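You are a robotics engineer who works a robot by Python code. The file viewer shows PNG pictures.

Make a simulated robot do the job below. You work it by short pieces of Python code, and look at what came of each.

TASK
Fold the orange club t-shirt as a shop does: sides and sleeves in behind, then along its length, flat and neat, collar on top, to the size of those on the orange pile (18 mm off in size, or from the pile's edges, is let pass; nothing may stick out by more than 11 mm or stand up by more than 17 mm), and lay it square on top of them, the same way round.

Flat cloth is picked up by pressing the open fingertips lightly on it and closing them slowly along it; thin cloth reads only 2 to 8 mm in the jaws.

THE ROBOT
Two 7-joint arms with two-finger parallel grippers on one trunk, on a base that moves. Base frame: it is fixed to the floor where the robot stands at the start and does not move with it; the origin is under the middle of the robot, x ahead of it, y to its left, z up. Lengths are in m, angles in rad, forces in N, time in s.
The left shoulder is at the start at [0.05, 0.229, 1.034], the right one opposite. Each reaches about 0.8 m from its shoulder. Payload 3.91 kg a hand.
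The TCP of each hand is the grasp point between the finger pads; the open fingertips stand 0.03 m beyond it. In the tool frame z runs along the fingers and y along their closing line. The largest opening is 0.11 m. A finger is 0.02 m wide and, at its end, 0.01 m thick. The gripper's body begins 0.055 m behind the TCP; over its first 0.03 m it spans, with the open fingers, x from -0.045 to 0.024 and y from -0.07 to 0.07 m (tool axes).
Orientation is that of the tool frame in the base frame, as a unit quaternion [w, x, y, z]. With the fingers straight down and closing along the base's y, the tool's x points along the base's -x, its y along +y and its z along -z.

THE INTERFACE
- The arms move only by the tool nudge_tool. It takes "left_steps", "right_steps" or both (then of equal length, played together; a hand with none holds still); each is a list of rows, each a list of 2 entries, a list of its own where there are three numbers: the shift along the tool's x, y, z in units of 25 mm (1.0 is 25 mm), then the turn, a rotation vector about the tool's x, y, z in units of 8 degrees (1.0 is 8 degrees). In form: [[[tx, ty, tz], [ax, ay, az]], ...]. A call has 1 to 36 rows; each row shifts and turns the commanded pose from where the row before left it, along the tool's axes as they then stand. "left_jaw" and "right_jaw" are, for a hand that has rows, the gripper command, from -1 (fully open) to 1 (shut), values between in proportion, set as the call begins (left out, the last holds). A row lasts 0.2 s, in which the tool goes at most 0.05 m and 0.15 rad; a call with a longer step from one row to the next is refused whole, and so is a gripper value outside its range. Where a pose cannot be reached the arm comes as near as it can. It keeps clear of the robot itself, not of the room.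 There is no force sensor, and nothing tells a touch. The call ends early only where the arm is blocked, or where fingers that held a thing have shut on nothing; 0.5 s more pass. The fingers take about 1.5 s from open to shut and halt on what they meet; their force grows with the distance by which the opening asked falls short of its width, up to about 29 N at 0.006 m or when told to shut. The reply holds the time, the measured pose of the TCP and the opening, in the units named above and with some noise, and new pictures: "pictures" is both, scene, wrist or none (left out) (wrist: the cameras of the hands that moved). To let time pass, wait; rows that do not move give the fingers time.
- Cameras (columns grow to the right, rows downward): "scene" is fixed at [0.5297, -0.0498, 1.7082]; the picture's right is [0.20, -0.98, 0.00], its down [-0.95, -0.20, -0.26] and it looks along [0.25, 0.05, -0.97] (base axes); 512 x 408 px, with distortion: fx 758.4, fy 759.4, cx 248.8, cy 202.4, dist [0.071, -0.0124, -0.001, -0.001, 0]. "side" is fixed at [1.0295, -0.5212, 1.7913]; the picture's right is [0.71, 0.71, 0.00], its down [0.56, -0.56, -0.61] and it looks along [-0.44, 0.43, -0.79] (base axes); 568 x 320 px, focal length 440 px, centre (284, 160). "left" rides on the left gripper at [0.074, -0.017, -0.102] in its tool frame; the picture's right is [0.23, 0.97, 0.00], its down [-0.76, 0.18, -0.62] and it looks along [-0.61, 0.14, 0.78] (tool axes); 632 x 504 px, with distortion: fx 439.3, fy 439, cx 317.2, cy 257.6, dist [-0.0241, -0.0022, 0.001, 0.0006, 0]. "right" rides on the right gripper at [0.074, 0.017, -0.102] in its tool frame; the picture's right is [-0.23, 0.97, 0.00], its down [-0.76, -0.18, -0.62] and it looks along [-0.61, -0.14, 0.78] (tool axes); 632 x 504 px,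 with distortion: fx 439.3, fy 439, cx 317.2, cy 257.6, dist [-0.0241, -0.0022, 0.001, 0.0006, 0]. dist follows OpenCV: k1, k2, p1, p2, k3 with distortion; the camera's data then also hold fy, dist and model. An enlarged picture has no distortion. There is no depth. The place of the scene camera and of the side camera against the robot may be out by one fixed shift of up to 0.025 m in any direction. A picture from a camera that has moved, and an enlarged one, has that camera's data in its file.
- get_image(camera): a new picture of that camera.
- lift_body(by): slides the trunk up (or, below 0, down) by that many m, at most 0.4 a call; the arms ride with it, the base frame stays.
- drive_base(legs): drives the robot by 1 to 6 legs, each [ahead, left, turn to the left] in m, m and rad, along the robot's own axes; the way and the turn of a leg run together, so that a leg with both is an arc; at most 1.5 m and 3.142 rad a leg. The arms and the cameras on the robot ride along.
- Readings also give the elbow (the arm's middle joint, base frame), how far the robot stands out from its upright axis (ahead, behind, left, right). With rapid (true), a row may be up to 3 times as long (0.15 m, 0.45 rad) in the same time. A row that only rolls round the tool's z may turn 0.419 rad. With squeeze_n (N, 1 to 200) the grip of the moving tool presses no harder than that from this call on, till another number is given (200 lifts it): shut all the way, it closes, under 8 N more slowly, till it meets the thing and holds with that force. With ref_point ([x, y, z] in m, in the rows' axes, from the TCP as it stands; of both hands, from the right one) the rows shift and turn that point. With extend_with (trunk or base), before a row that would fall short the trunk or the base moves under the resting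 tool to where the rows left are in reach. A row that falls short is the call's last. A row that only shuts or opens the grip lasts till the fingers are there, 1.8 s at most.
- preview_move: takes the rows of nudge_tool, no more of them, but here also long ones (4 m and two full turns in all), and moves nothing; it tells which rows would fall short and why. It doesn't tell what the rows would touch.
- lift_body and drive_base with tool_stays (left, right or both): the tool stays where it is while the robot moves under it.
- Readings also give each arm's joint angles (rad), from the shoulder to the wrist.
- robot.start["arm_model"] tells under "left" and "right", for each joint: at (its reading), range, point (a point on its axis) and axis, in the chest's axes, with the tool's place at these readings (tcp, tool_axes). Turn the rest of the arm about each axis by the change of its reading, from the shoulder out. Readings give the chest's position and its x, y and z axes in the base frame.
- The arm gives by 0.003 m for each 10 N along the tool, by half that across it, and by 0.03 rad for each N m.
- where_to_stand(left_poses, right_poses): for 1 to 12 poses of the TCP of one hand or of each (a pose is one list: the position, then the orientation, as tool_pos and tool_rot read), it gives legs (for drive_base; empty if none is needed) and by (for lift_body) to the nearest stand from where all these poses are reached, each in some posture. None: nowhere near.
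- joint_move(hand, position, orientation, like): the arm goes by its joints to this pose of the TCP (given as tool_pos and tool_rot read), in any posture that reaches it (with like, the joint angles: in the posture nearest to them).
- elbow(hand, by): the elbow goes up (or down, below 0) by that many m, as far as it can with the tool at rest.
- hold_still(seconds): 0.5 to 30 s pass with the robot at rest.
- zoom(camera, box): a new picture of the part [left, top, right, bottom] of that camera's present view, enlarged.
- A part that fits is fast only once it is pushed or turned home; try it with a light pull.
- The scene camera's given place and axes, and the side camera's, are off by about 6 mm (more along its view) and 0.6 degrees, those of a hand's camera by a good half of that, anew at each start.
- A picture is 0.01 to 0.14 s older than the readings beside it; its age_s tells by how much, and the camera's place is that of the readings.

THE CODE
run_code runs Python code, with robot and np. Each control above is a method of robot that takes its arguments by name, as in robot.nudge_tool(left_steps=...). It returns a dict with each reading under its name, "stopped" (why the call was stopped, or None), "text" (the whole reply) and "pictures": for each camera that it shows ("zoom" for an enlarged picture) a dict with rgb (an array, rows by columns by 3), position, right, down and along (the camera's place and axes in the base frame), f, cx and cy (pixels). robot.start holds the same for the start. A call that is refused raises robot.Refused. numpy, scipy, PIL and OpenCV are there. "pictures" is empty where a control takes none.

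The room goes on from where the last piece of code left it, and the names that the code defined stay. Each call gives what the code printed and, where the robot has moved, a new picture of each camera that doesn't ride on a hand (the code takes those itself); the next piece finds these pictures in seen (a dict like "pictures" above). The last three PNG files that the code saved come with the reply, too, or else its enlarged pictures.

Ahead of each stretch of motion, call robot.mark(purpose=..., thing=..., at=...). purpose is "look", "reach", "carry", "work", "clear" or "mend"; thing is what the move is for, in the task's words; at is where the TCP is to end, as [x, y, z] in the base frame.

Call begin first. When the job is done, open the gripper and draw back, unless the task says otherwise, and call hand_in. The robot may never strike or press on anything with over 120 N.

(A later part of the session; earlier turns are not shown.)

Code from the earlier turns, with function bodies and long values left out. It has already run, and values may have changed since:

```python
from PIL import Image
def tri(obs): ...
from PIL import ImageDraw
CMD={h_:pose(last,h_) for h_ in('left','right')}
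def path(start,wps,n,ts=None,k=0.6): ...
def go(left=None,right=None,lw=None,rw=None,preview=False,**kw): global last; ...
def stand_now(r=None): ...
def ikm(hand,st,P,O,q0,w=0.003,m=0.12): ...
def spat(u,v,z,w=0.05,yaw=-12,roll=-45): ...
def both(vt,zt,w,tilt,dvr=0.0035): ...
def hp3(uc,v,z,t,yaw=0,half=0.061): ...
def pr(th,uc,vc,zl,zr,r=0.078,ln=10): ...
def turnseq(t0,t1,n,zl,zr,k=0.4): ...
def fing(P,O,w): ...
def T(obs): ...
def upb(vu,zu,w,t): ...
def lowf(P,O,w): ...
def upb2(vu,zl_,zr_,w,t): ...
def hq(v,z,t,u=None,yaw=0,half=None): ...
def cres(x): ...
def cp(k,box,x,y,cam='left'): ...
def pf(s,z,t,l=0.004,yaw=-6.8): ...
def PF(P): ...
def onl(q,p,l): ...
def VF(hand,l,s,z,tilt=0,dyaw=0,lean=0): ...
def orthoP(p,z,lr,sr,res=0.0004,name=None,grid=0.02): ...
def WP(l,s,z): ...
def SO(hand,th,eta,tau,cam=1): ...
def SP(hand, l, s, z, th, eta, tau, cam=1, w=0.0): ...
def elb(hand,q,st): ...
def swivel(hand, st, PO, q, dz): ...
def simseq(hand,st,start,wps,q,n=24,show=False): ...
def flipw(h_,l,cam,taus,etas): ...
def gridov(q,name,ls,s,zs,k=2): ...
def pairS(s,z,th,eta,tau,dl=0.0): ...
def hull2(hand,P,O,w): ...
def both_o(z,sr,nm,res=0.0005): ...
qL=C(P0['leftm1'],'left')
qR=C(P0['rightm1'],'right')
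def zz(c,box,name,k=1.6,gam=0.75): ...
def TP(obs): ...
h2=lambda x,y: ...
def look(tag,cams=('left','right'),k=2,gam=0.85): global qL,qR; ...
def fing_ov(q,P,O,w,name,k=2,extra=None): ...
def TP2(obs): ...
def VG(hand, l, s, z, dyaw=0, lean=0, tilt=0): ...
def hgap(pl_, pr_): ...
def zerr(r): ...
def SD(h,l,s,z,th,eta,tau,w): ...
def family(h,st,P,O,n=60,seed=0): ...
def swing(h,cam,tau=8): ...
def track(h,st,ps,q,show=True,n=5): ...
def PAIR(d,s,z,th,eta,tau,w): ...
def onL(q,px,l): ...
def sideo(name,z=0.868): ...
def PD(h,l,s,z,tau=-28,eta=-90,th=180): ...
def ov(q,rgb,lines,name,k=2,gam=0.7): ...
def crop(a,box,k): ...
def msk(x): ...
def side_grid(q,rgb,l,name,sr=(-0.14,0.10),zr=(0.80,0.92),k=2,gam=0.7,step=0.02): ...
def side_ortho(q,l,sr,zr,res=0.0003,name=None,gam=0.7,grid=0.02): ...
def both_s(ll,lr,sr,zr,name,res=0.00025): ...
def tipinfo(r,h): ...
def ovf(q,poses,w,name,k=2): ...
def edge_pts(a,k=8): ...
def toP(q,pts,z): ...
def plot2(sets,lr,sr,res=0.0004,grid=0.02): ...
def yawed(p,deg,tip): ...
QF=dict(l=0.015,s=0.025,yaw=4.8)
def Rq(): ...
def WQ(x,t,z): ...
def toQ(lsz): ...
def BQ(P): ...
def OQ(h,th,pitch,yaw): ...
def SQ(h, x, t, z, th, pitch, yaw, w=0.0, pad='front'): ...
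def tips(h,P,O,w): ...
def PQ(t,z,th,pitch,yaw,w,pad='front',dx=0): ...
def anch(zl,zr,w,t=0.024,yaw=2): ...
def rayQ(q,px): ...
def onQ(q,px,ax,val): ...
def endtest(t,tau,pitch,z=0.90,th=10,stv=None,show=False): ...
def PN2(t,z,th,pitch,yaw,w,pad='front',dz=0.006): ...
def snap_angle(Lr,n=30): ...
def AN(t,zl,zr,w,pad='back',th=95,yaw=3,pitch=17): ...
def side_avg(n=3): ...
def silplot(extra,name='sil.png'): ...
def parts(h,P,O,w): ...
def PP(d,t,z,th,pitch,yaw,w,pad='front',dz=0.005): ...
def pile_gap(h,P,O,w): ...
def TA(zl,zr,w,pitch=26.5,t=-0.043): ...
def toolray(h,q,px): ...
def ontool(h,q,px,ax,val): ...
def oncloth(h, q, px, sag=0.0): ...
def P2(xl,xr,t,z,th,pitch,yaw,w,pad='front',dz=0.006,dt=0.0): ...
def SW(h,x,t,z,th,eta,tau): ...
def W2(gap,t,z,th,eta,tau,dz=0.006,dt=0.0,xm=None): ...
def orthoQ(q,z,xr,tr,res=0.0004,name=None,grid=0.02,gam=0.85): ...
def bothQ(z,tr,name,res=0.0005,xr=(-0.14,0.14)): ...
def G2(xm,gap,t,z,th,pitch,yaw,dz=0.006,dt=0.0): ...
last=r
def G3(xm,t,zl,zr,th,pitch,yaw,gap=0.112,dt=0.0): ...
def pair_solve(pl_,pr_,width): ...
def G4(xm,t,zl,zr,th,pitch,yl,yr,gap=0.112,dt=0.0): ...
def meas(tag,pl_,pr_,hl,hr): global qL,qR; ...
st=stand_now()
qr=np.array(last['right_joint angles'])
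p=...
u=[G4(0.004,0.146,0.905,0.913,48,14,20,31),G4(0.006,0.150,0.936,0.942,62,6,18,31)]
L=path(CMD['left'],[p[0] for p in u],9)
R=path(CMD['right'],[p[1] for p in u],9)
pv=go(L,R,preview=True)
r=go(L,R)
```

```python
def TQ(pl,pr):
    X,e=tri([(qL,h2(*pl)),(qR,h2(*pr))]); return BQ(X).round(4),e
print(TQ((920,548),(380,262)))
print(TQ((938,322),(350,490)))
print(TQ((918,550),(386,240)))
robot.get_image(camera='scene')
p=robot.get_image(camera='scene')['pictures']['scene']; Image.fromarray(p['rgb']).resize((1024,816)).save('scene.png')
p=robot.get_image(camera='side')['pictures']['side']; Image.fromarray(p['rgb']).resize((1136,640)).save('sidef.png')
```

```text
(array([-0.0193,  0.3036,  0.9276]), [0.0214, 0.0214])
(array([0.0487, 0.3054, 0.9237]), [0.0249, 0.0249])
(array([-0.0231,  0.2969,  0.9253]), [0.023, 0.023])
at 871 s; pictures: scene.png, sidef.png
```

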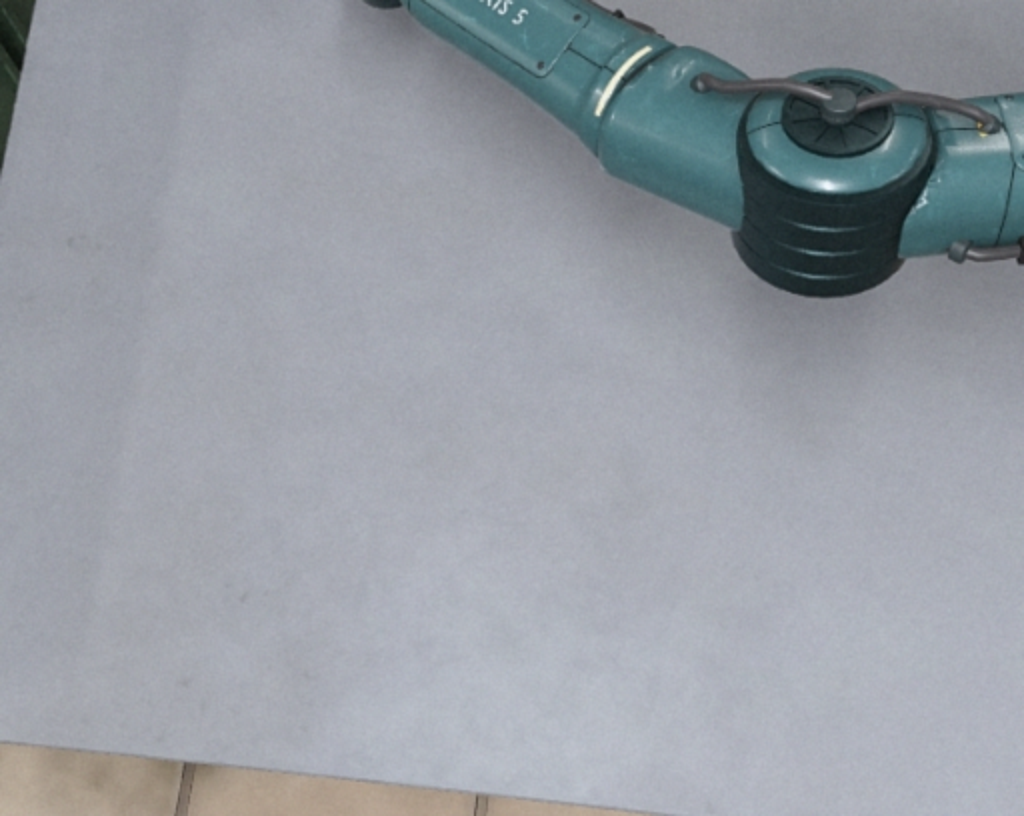

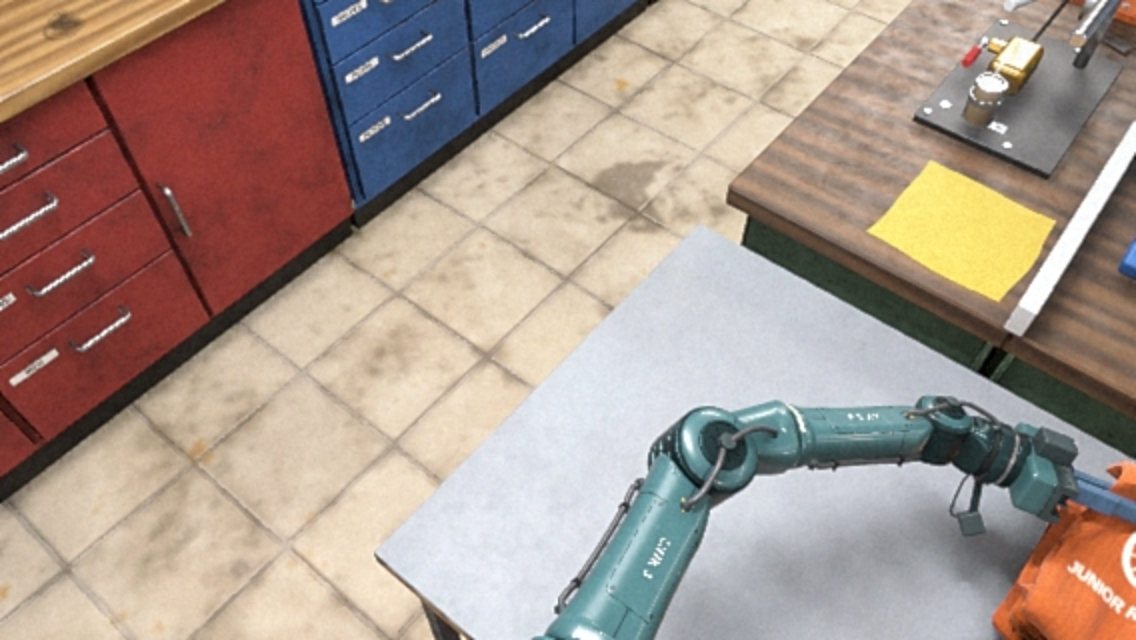

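```python
for nm,q,pts,xs in (('L',qL,[(920,548),(938,322),(800,615),(870,262),(745,120)],(-0.1,-0.09,-0.07,-0.05,-0.03,0,0.05)),('R',qR,[(350,490),(380,262),(386,240),(560,130),(490,548)],(0.1,0.09,0.07,0.05,0.03,0,-0.05))):
    for p in pts:
        print(nm,p,[tuple(onQ(q,h2(*p),0,x).round(3).tolist()) for x in xs])
print(BQ(qL['position']),BQ(qR['position']))
```

```text
L (920, 548) [(-0.1, 0.175, 0.919), (-0.09, 0.191, 0.922), (-0.07, 0.223, 0.93), (-0.05, 0.256, 0.938), (-0.03, 0.288, 0.946), (0.0, 0.337, 0.957), (0.05, 0.418, 0.976)]
L (938, 322) [(-0.1, 0.142, 0.895), (-0.09, 0.154, 0.895), (-0.07, 0.177, 0.896), (-0.05, 0.2, 0.896), (-0.03, 0.223, 0.897), (0.0, 0.257, 0.898), (0.05, 0.314, 0.9)]
L (800, 615) [(-0.1, 0.167, 0.937), (-0.09, 0.182, 0.943), (-0.07, 0.213, 0.956), (-0.05, 0.243, 0.969), (-0.03, 0.273, 0.982), (0.0, 0.319, 1.002), (0.05, 0.394, 1.035)]
L (870, 262) [(-0.1, 0.129, 0.895), (-0.09, 0.138, 0.895), (-0.07, 0.157, 0.896), (-0.05, 0.176, 0.896), (-0.03, 0.195, 0.897), (0.0, 0.223, 0.898), (0.05, 0.271, 0.9)]
L (745, 120) [(-0.1, 0.107, 0.893), (-0.09, 0.114, 0.893), (-0.07, 0.126, 0.893), (-0.05, 0.139, 0.894), (-0.03, 0.151, 0.894), (0.0, 0.17, 0.894), (0.05, 0.202, 0.894)]
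R (350, 490) [(0.1, 0.184, 0.924), (0.09, 0.208, 0.929), (0.07, 0.258, 0.939), (0.05, 0.307, 0.949), (0.03, 0.356, 0.96), (0.0, 0.43, 0.975), (-0.05, 0.554, 1.0)]
R (380, 262) [(0.1, 0.13, 0.898), (0.09, 0.145, 0.899), (0.07, 0.175, 0.901), (0.05, 0.206, 0.902), (0.03, 0.236, 0.903), (0.0, 0.282, 0.906), (-0.05, 0.358, 0.909)]
R (386, 240) [(0.1, 0.126, 0.897), (0.09, 0.14, 0.898), (0.07, 0.17, 0.898), (0.05, 0.199, 0.9), (0.03, 0.228, 0.9), (0.0, 0.272, 0.902), (-0.05, 0.345, 0.904)]
R (560, 130) [(0.1, 0.096, 0.899), (0.09, 0.106, 0.9), (0.07, 0.124, 0.902), (0.05, 0.143, 0.903), (0.03, 0.162, 0.905), (0.0, 0.19, 0.907), (-0.05, 0.238, 0.911)]
R (490, 548) [(0.1, 0.162, 0.942), (0.09, 0.183, 0.95), (0.07, 0.224, 0.966), (0.05, 0.266, 0.983), (0.03, 0.308, 0.999), (0.0, 0.37, 1.024), (-0.05, 0.475, 1.065)]
[-0.16780407  0.0645665   0.89256677] [0.15720706 0.04232634 0.89441463]
at 871 s; pictures: none, as the robot has not moved
```

```python
wp=[G4(0.006,0.165,0.925,0.931,60,8,19,35),G4(0.006,0.163,0.906,0.912,56,10,19,35),G4(0.006,0.147,0.897,0.903,44,12,18,31),G4(0.007,0.132,0.891,0.897,26,13,17,28),G4(0.0075,0.122,0.884,0.890,6,14,16,26)]
for w in wp: print(pile_gap('left',*w[0],0.005),pile_gap('right',*w[1],0.004))
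L=path(CMD['left'],[w[0] for w in wp],22); R=path(CMD['right'],[w[1] for w in wp],22)
go(L,R,preview=True);
```

```text
(0.053, 0.864) (0.039, 0.868)
(0.034, 0.853) (0.032, 0.856)
(0.024, 0.851) (0.031, 0.859)
(0.019, 0.839) (0.025, 0.846)
(0.013, 0.834) (0.019, 0.839)
every row is in reach
at 871 s; pictures: scene, side
```

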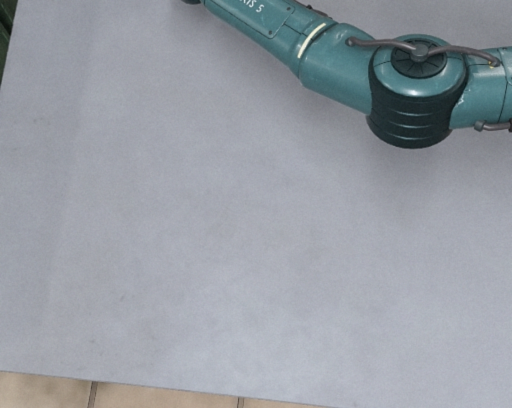

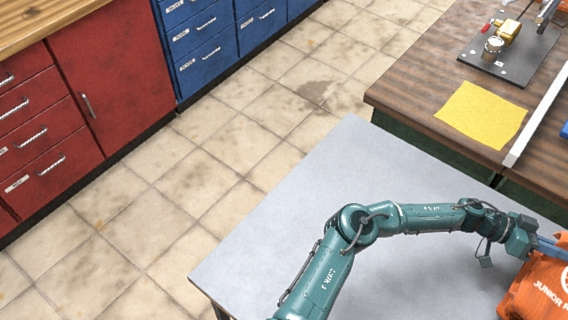

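```python
robot.mark(purpose='work',thing='orange club t-shirt: lay the collar half over',at=wp[4][1][0].round(3).tolist())
L=path(CMD['left'],[w[0] for w in wp[:2]],9); R=path(CMD['right'],[w[1] for w in wp[:2]],9)
r=go(L,R); print(zerr(r))
look('d2'); qS=zz('side',[468,220,568,320],'side.png',k=1.6)
```

```text
left uvz [0.6349 0.5102 0.9098] err mm [ 1.   1.1 -1.4] rot 0.2 w 0.0053 q [ 1.5   0.37 -1.98  0.8   0.44  0.68  1.78]
right uvz [0.7974 0.4953 0.9168] err mm [-0.2 -0.4 -0.4] rot 0.2 w 0.0036 q [ 1.43  0.28 -1.83  0.47  0.18  0.93  1.86]
t 873.4 stopped None chest [ 0.5614 -0.1915  1.0708]
["left joints allow a turn about the tool's z of: [5.236, -1.396]", "right joints allow a turn about the tool's z of: [1.222, -5.061]"]
{'left': -1.4, 'right': -0.4}
side.png (908, 512)
at 874 s; pictures: scene, side, left.png, right.png, side.png
```

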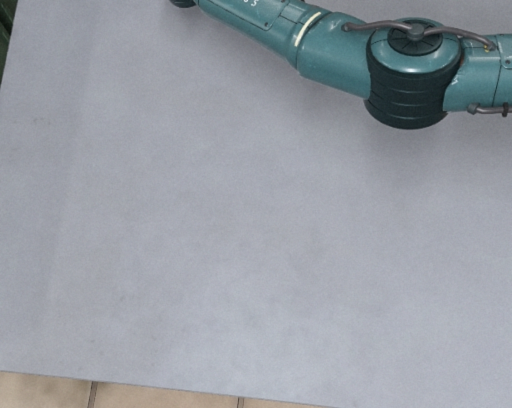

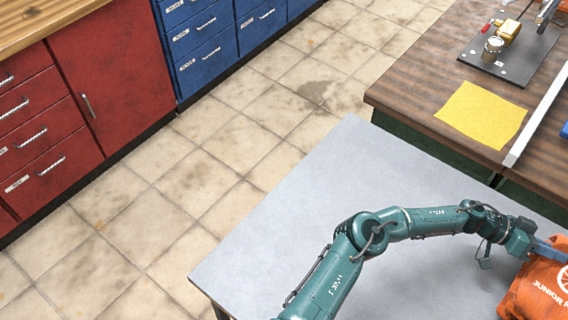

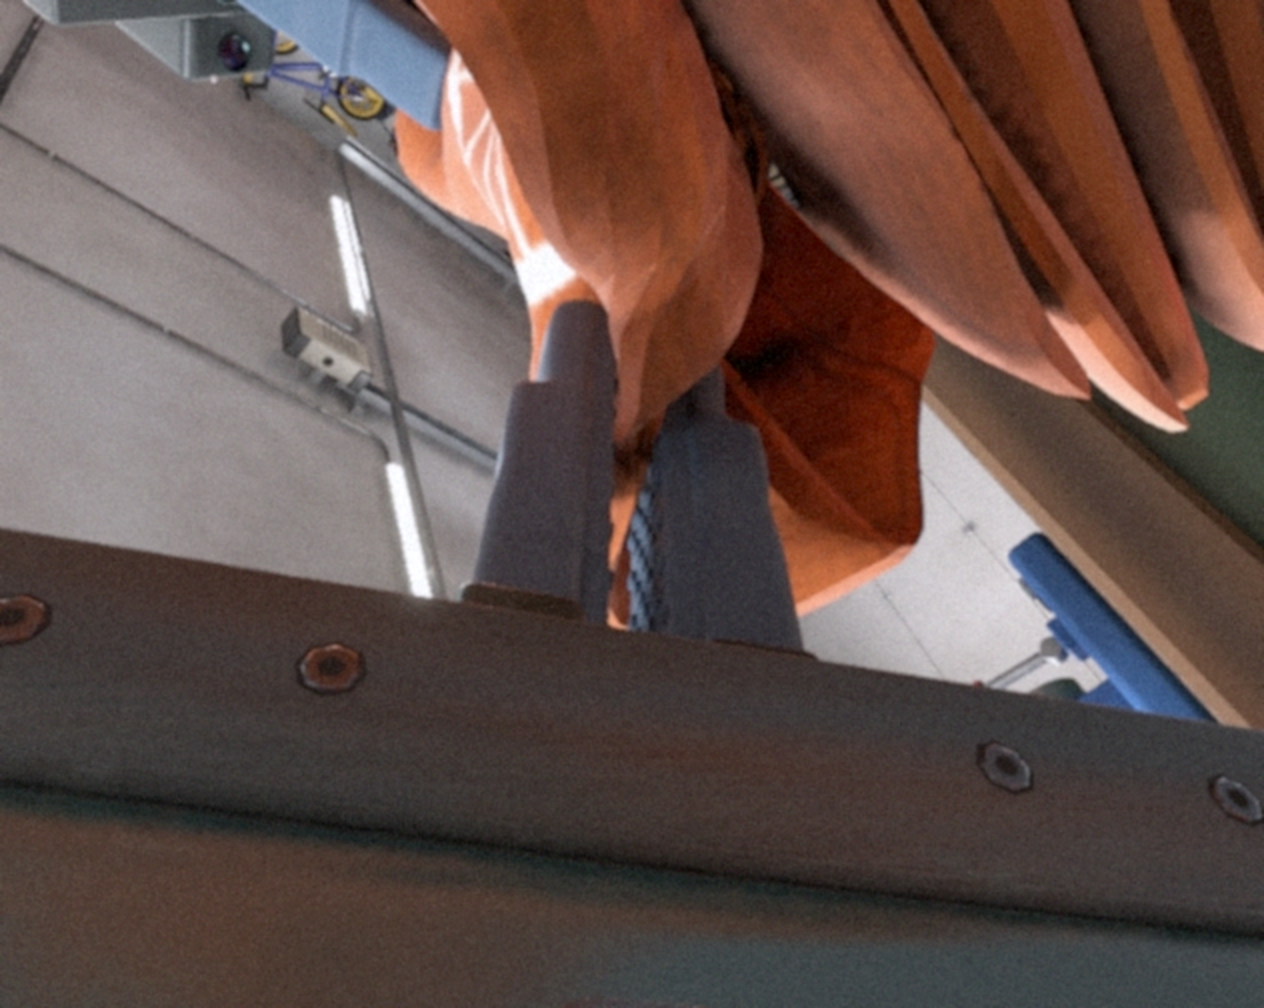

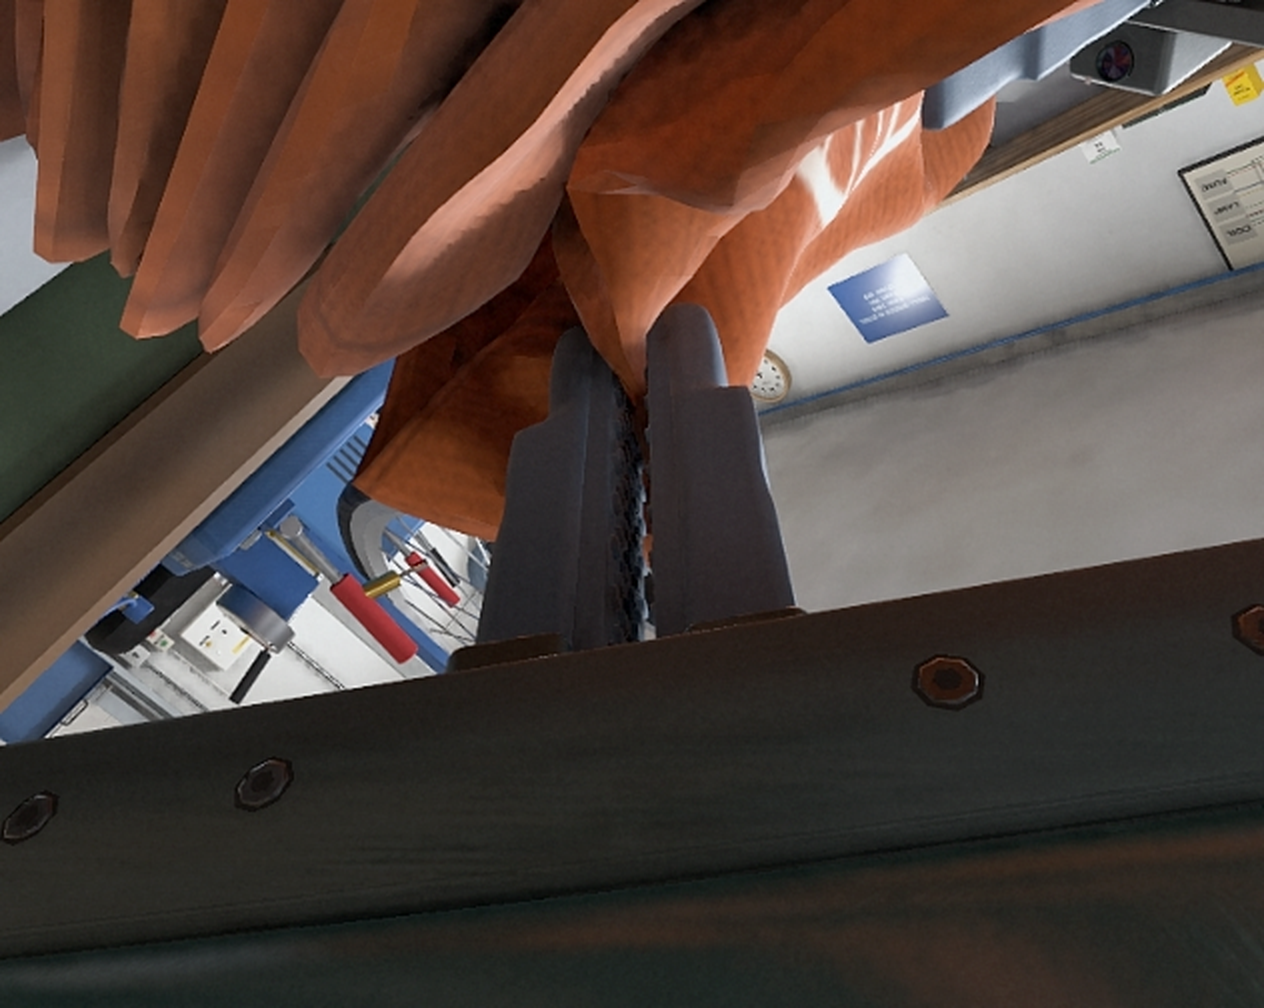

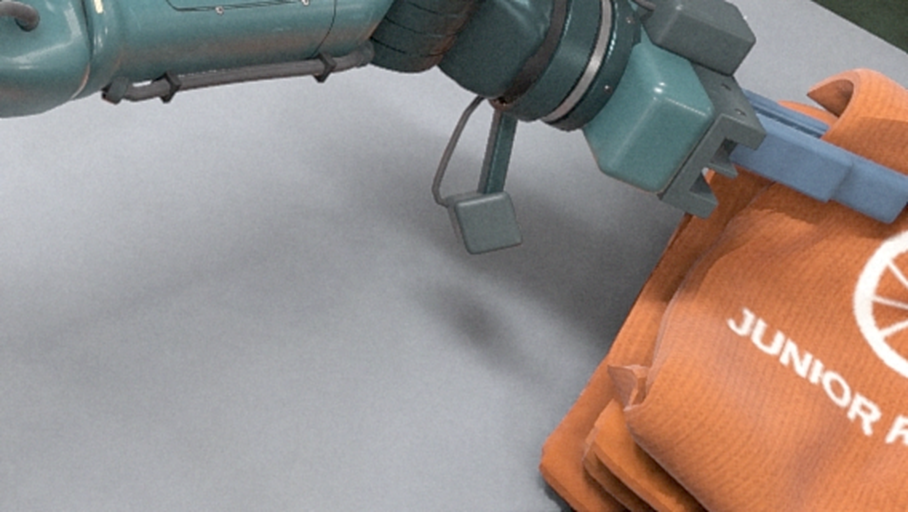

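```python
wp2=[G4(0.006,0.164,0.893,0.900,57,11,19,35),G4(0.006,0.149,0.890,0.897,50,12,18,32),G4(0.007,0.136,0.888,0.895,34,13,17,29)]
for w in wp2: print(pile_gap('left',*w[0],0.005),pile_gap('right',*w[1],0.004))
L=path(CMD['left'],[w[0] for w in wp2],12); R=path(CMD['right'],[w[1] for w in wp2],12)
r=go(L,R); print(zerr(r))
look('d3'); qS=zz('side',[468,220,568,320],'side.png',k=1.6)
```

```text
(0.021, 0.841) (0.029, 0.845)
(0.018, 0.847) (0.025, 0.85)
(0.015, 0.839) (0.023, 0.847)
left uvz [0.6347 0.485  0.894 ] err mm [ 0.7  1.9 -0.7] rot 0.4 w 0.0053 q [ 1.55  0.41 -2.08  0.95  0.48  0.63  2.1 ]
right uvz [0.7985 0.4718 0.9012] err mm [-0.7  0.3 -0.5] rot 0.2 w 0.0036 q [ 1.46  0.31 -1.99  0.51  0.27  1.02  2.2 ]
t 876.9 stopped None chest [ 0.5612 -0.1912  1.069 ]
["left joints allow a turn about the tool's z of: [5.76, -1.047]", "right joints allow a turn about the tool's z of: [0.873, -5.411]"]
{'left': -0.7, 'right': -0.5}
side.png (908, 512)
at 880 s; pictures: scene, side, left.png, right.png, side.png
```

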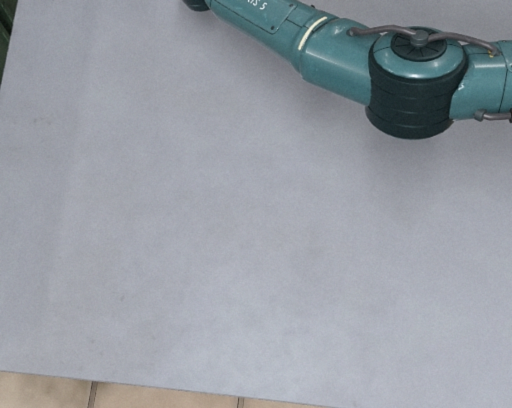

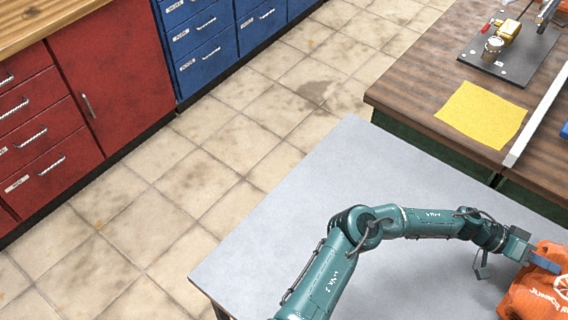

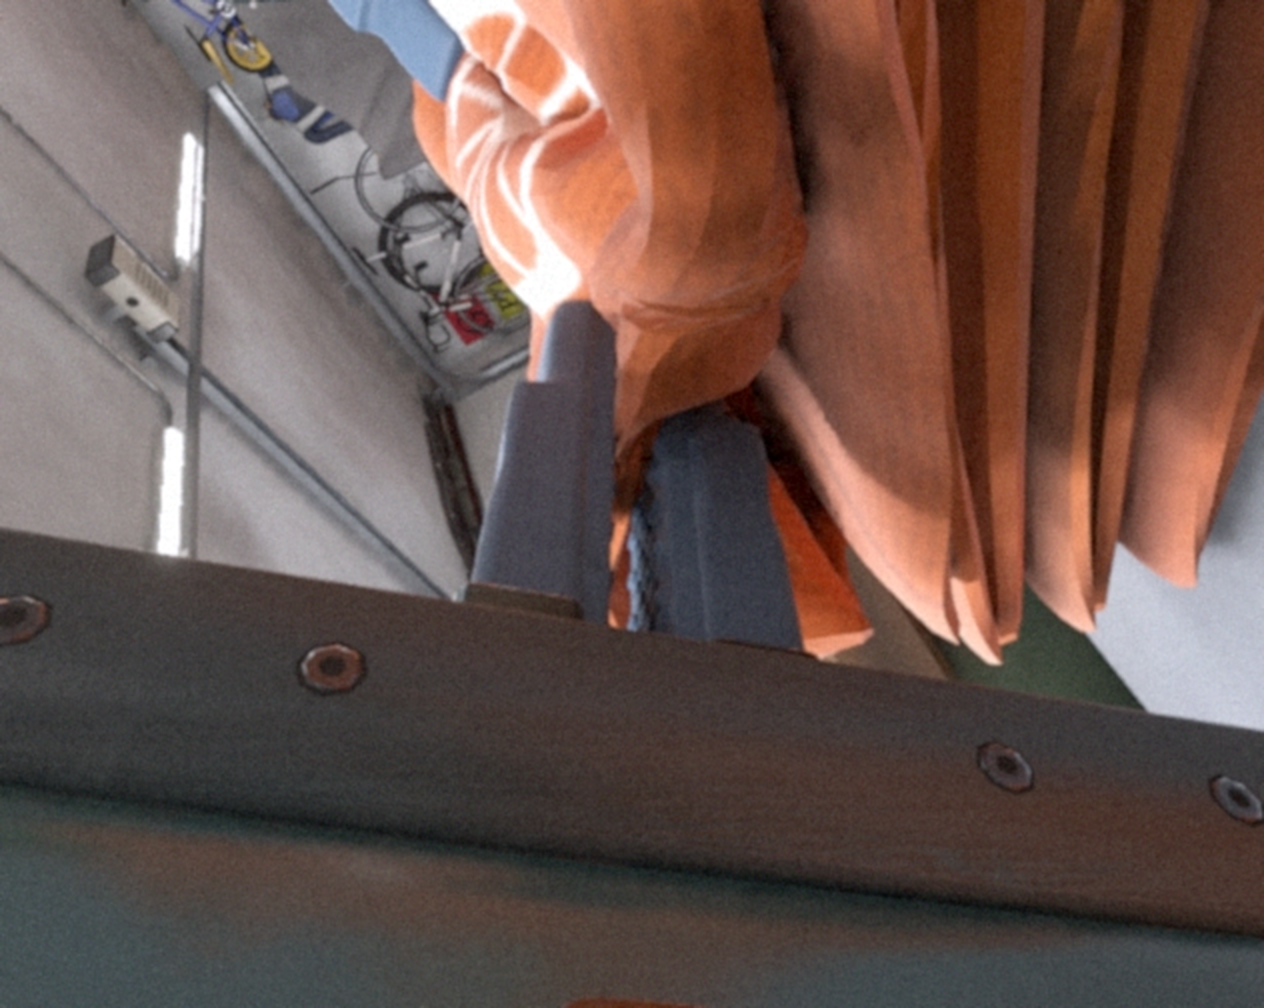

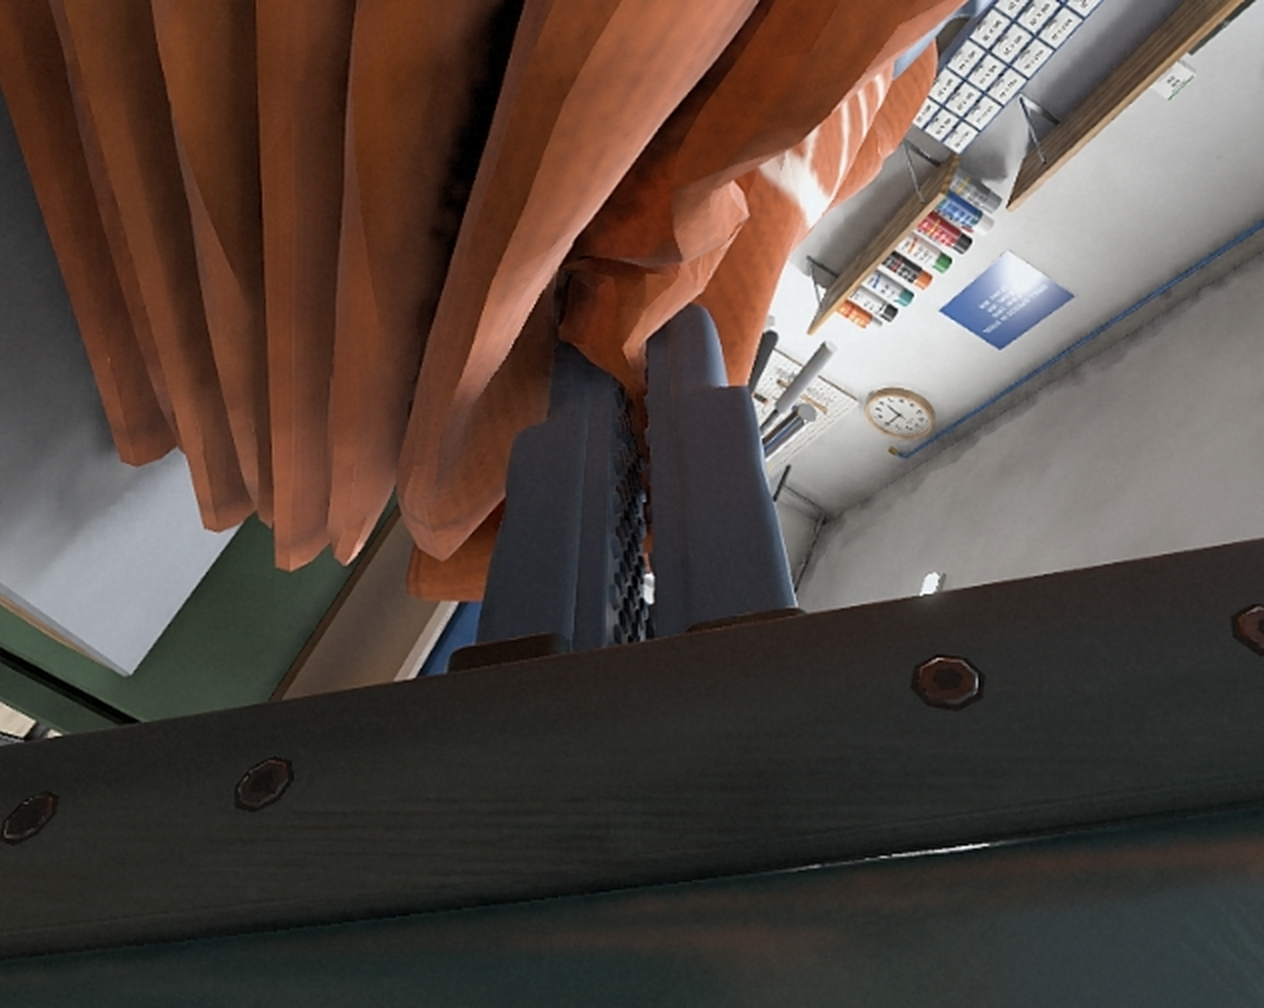

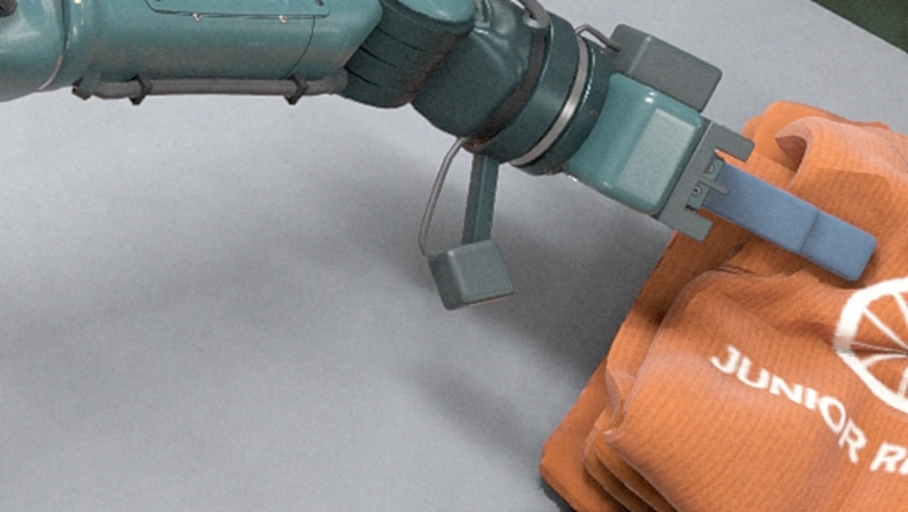

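```python
orthoQ(qS,0.872,(-0.14,0.06),(-0.04,0.27),0.0004,'o1.png')
for p in [(872,632),(1000,662),(958,642)]: print('L',p,[tuple(onQ(qL,h2(*p),0,x).round(3).tolist()) for x in(-0.1,-0.095,-0.09,-0.085)])
for p in [(410,592),(440,558),(290,568),(345,565)]: print('R',p,[tuple(onQ(qR,h2(*p),0,x).round(3).tolist()) for x in(0.1,0.095,0.09,0.085)])
```

```text
L (872, 632) [(-0.1, 0.164, 0.872), (-0.095, 0.175, 0.871), (-0.09, 0.186, 0.869), (-0.085, 0.197, 0.868)]
L (1000, 662) [(-0.1, 0.201, 0.85), (-0.095, 0.215, 0.847), (-0.09, 0.229, 0.844), (-0.085, 0.242, 0.841)]
L (958, 642) [(-0.1, 0.183, 0.858), (-0.095, 0.196, 0.856), (-0.09, 0.208, 0.853), (-0.085, 0.22, 0.851)]
R (410, 592) [(0.1, 0.192, 0.877), (0.095, 0.209, 0.876), (0.09, 0.227, 0.874), (0.085, 0.244, 0.873)]
R (440, 558) [(0.1, 0.164, 0.88), (0.095, 0.179, 0.879), (0.09, 0.193, 0.878), (0.085, 0.208, 0.877)]
R (290, 568) [(0.1, 0.222, 0.848), (0.095, 0.242, 0.844), (0.09, 0.263, 0.84), (0.085, 0.283, 0.836)]
R (345, 565) [(0.1, 0.198, 0.862), (0.095, 0.216, 0.859), (0.09, 0.233, 0.857), (0.085, 0.251, 0.854)]
at 880 s; pictures: o1.png
```

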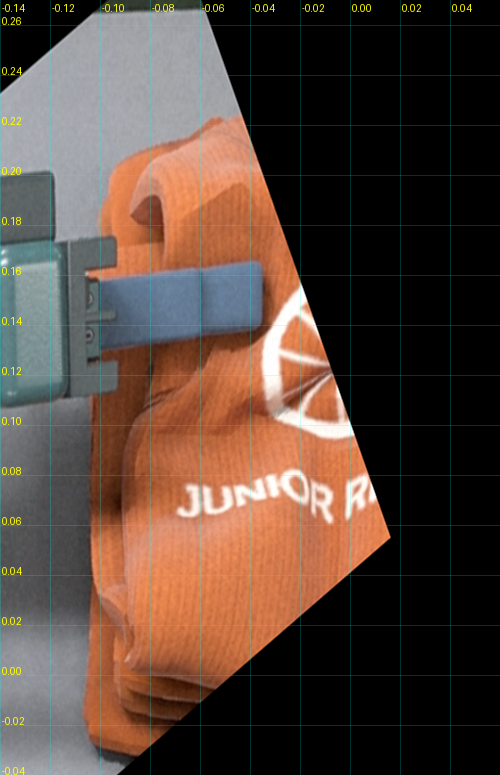

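```python
from scipy.optimize import minimize
ds=0.005
def rod_xy(p0,ph): 
    return p0+np.r_[[[0,0]],np.cumsum(ds*np.c_[np.cos(ph),np.sin(ph)],0)]
def rod_step(ph,p0,ph0,c,mu,zg,Xp,Np,end=None,upper=None,k0=None):
    B=c**3; n=len(ph); kc=2500.
    def E(a):
        X=rod_xy(p0,a); G=np.zeros_like(X)
        d=np.diff(np.r_[ph0,a]); 
        if k0 is not None: d=d-k0*ds
        e=0.5*B/ds*(d@d); g=B/ds*(d-np.r_[d[1:],0])
        e+=ds*X[1:,1].sum(); G[1:,1]+=ds
        pen=np.maximum(zg-X[:,1],0); e+=0.5*kc*ds*(pen@pen); G[:,1]-=kc*ds*pen
        u=X[:,0]-Xp[:,0]; s=np.sqrt(u*u+(5e-5)**2); e+=mu*(Np*s).sum(); G[:,0]+=mu*Np*u/s
        if end is not None:
            dd=X[-1]-end[0]; e+=0.5*300*(dd@dd); G[-1]+=300*dd
            da=a[-1]-end[1]; e+=0.5*B/ds*da*da; g[-1]+=B/ds*da
        S=np.cumsum(G[::-1],0)[::-1][1:]
        g=g+ds*(-np.sin(a)*S[:,0]+np.cos(a)*S[:,1])
        return e*1e4,g*1e4
    a=minimize(E,ph,jac=True,method='L-BFGS-B',options=dict(maxiter=600,ftol=1e-14,gtol=1e-7,maxcor=30)).x
    X=rod_xy(p0,a); return a,X,kc*ds*np.maximum(zg-X[:,1],0)
def free_shape(c,th,n=21):
    a=np.radians(np.linspace(th,-70,n)); p0=np.array([0.01*np.cos(np.radians(th)),0.01*np.sin(np.radians(th))])
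    a,X,_=rod_step(a,p0,np.radians(th),c,0,-1,rod_xy(p0,a),np.zeros(n+1)); return a,X
for c in(0.02,0.025,0.03,0.035,0.04):
    a,X=free_shape(c,62); print(c,X[-1].round(3),X[-5].round(3),np.degrees(a[-1]).round(0))
```

```text
0.02 [ 0.021 -0.087] [ 0.021 -0.067] -90.0
0.025 [ 0.03  -0.081] [ 0.03  -0.061] -89.0
0.03 [ 0.042 -0.074] [ 0.04  -0.054] -85.0
0.035 [ 0.057 -0.064] [ 0.052 -0.045] -77.0
0.04 [ 0.073 -0.051] [ 0.064 -0.033] -65.0
at 880 s; pictures: none, as the robot has not moved
```

```python
for n in(17,19,21):
  for c in(0.033,0.036,0.04):
    a,X=free_shape(c,62,n); print(n,c,X[-1].round(3),X[-5].round(3),np.degrees(a[-1]).round(0))
def interp_path(wps,step=0.002):
    out=[]
    for a,b in zip(wps[:-1],wps[1:]):
        a=np.array(a);b=np.array(b); m=max(1,int(np.ceil(max(np.hypot(*(b-a)[:2])/step,abs(b[2]-a[2])/2.5))))
        out+=[(a+(b-a)*k/m,k==m) for k in range(1,m+1)]
    return out
def sim_free(wps,c=0.036,mu=0.8,n=19,st=None):
    res=[]
    def P(w): th=np.radians(w[2]); return np.array([w[0]-0.007+0.01*np.cos(th),w[1]+0.01*np.sin(th)]),th
    if st is None:
        a,_=free_shape(c,wps[0][2],n); p0,th=P(wps[0]); X=rod_xy(p0,a); N=np.zeros(n+1)
    else: a,X,N=st
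    for w,key in interp_path(wps):
        p0,th=P(w); Xp=X
        for it in range(2):
            zg=np.where(X[:,0]<0.2,0.868,0.861)
            a,X,N2=rod_step(a,p0,th,c,mu,zg,Xp,N); N=0.5*(N+N2) if it==0 else N2
        if key: res.append(X.copy())
    return res,(a,X,N)
def sim_near(wps,c=0.033,mu=0.8,st=None,Lt=0.365):
    n=int(Lt/ds); n0=24; p0=np.array([0.205-n0*ds,0.861]); n-=n0; res=[]
    def P(w): th=np.radians(w[2]); return (np.array([w[0]-0.007-0.01*np.cos(th),w[1]-0.01*np.sin(th)]),th)
    def zgf(a): 
        up=np.r_[False,np.cos(a)>0.3]; up=np.maximum.accumulate(up); return np.where(up,0.871,0.861)
    if st is None:
        a=np.r_[np.full(16,np.pi),np.linspace(np.pi,0.4,6),np.full(n-22,0.4)]; X=rod_xy(p0,a); N=np.zeros(n+1)
        for it in range(3): a,X,N=rod_step(a,p0,np.pi,c,0,zgf(a),X,N,end=P(wps[0]))
    else: a,X,N=st
    for w,key in interp_path(wps):
        Xp=X
        for it in range(2):
            a,X,N2=rod_step(a,p0,np.pi,c,mu,zgf(a),Xp,N,end=P(w)); N=0.5*(N+N2) if it==0 else N2
        if key: res.append(X.copy())
    return res,(a,X,N)
def drawsim(sets,name):
    sc=3000; I=Image.new('RGB',(900,330*len(sets)),'white'); d=ImageDraw.Draw(I)
    cols=['gray','blue','green','orange','red','purple','black','cyan']
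    for j,S in enumerate(sets):
        f=lambda p:((p[0]+0.04)*sc,330*j+320-(p[1]-0.85)*sc)
        d.line([f((-0.008,0.855)),f((0.235,0.855))],fill='brown',width=2)
        for t in np.arange(-0.02,0.25,0.02): d.text(f((t,0.853)),f'{t:.2f}',fill='black')
        for res in S:
            for k,X in enumerate(res): d.line([f(p) for p in X],fill=cols[k%8],width=2)
    I.save(name)
hist=[(0.15,0.936,62),(0.165,0.925,60),(0.163,0.906,56),(0.164,0.893,57),(0.149,0.89,50),(0.136,0.888,34)]
import time; t0=time.time()
rf,sf=sim_free(hist); rn,sn=sim_near(hist,c=0.024); print(time.time()-t0)
rn2,sn2=sim_near(hist,c=0.033)
drawsim([[rf,rn],[rn2]],'sim.png')
```

```text
17 0.033 [ 0.061 -0.039] [ 0.052 -0.021] -64.0
17 0.036 [ 0.07  -0.028] [ 0.058 -0.012] -53.0
17 0.04 [ 0.079 -0.01 ] [0.063 0.002] -35.0
19 0.033 [ 0.055 -0.055] [ 0.05  -0.035] -74.0
19 0.036 [ 0.065 -0.046] [ 0.057 -0.028] -66.0
19 0.04 [ 0.077 -0.032] [ 0.065 -0.016] -53.0
21 0.033 [ 0.051 -0.068] [ 0.047 -0.049] -81.0
21 0.036 [ 0.06  -0.062] [ 0.055 -0.043] -75.0
21 0.04 [ 0.073 -0.051] [ 0.064 -0.033] -65.0
0.558495044708252
at 880 s; pictures: sim.png
```

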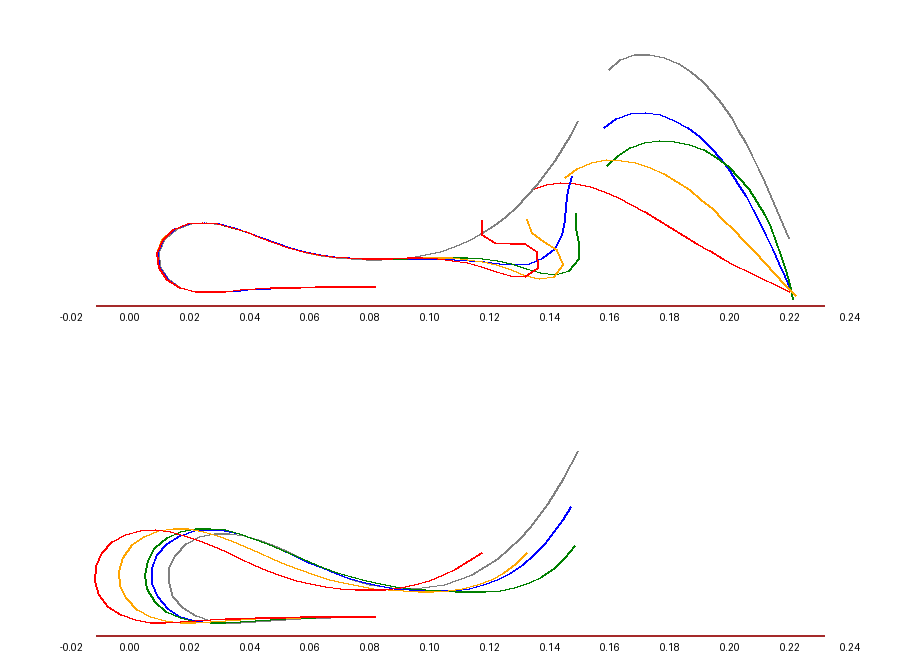

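```python
cur=hist[-1]
c_={'A':[cur,(0.132,0.908,20),(0.116,0.908,5),(0.114,0.895,0),(0.122,0.884,2)],
    'B':[cur,(0.13,0.886,20),(0.122,0.884,6)],
    'C':[cur,(0.13,0.90,10),(0.122,0.90,-10),(0.118,0.89,-15),(0.122,0.884,-2)],
    'D':[cur,(0.128,0.915,40),(0.112,0.92,35),(0.112,0.90,20),(0.122,0.884,4)]}
sets=[]
_,sf=sim_free(hist,c=0.033,n=18,mu=0.6); _,sn=sim_near(hist,c=0.026,mu=0.9)
for k,w in c_.items():
    rf,_=sim_free(w,c=0.033,n=18,mu=0.6,st=sf); rn,_=sim_near(w,c=0.026,mu=0.9,st=sn)
    sets.append([[sf[1]]+rf,[sn[1]]+rn])
drawsim(sets,'sim.png')
```

```text
at 880 s; pictures: sim.png
```

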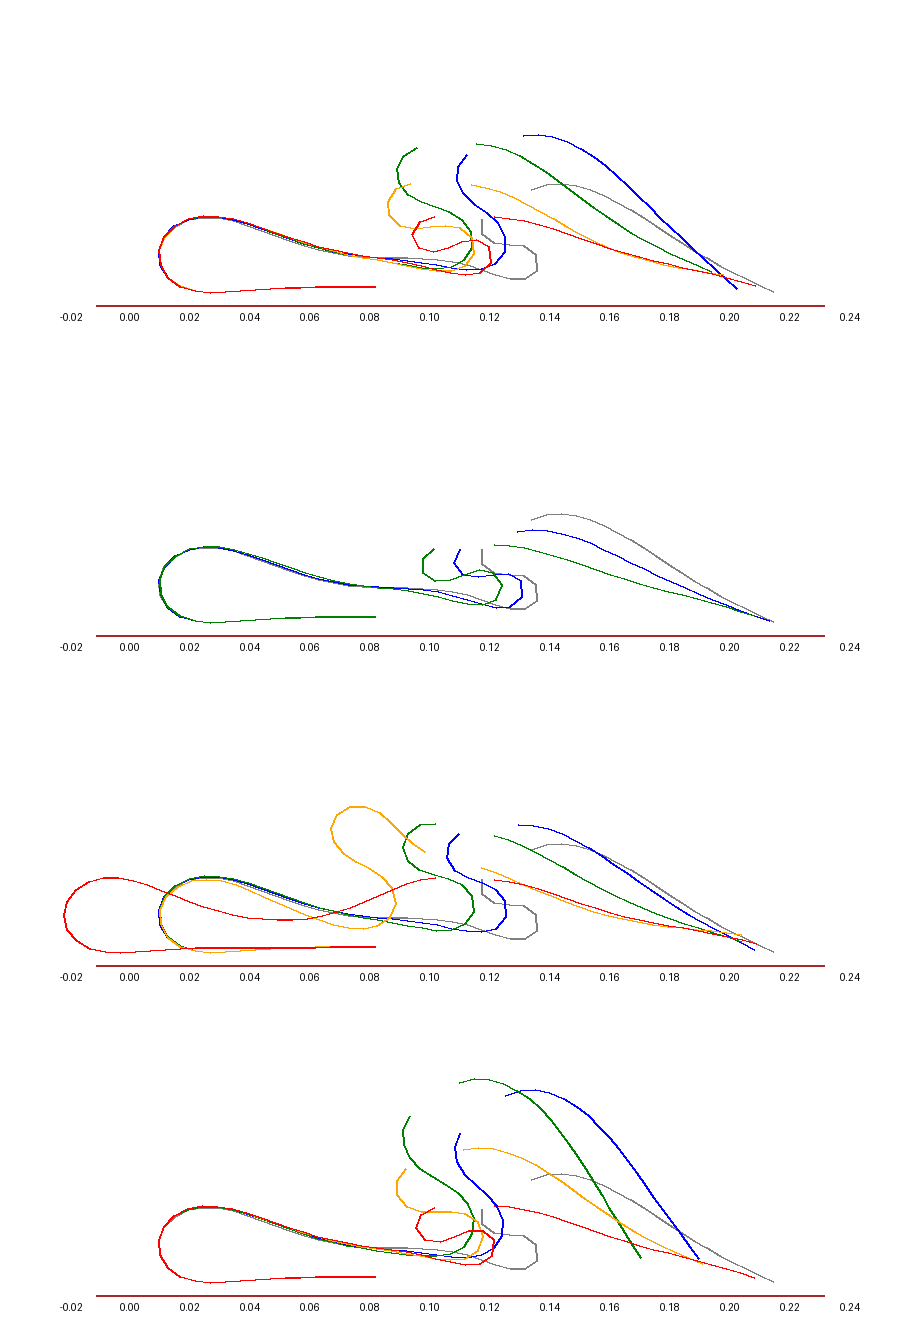

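```python
wp3=[G4(0.007,0.128,0.900,0.906,16,13,17,27),G4(0.0075,0.114,0.902,0.908,-6,13,16,25),G4(0.0075,0.110,0.892,0.898,-11,14,16,24)]
for w in wp3: print(pile_gap('left',*w[0],0.005),pile_gap('right',*w[1],0.004))
L=path(CMD['left'],[w[0] for w in wp3],13); R=path(CMD['right'],[w[1] for w in wp3],13)
r=go(L,R,preview=True)
if 'every row is in reach' in r['text']:
    r=go(L,R); print(zerr(r))
    look('d4'); qS=zz('side',[468,220,568,320],'side.png',k=1.6)
```

```text
(0.028, 0.847) (0.034, 0.853)
(0.032, 0.852) (0.039, 0.859)
(0.022, 0.842) (0.028, 0.849)
every row is in reach
left uvz [0.6344 0.4589 0.8981] err mm [ 0.9  1.2 -1.2] rot 0.2 w 0.0053 q [ 1.66  0.44 -2.22  1.12  0.7   0.6   2.72]
right uvz [0.7994 0.4478 0.9044] err mm [-0.4  0.1 -0.9] rot 0.2 w 0.0036 q [ 1.52  0.37 -2.09  0.63  0.33  1.07  2.97]
t 887.6 stopped None chest [ 0.5613 -0.1913  1.0691]
["left joints allow a turn about the tool's z of: [6.283, -0.349]", "right joints allow a turn about the tool's z of: [0.0, -6.283]"]
{'left': -1.2, 'right': -0.9}
side.png (908, 512)
at 891 s; pictures: scene, side, left.png, right.png, side.png
```

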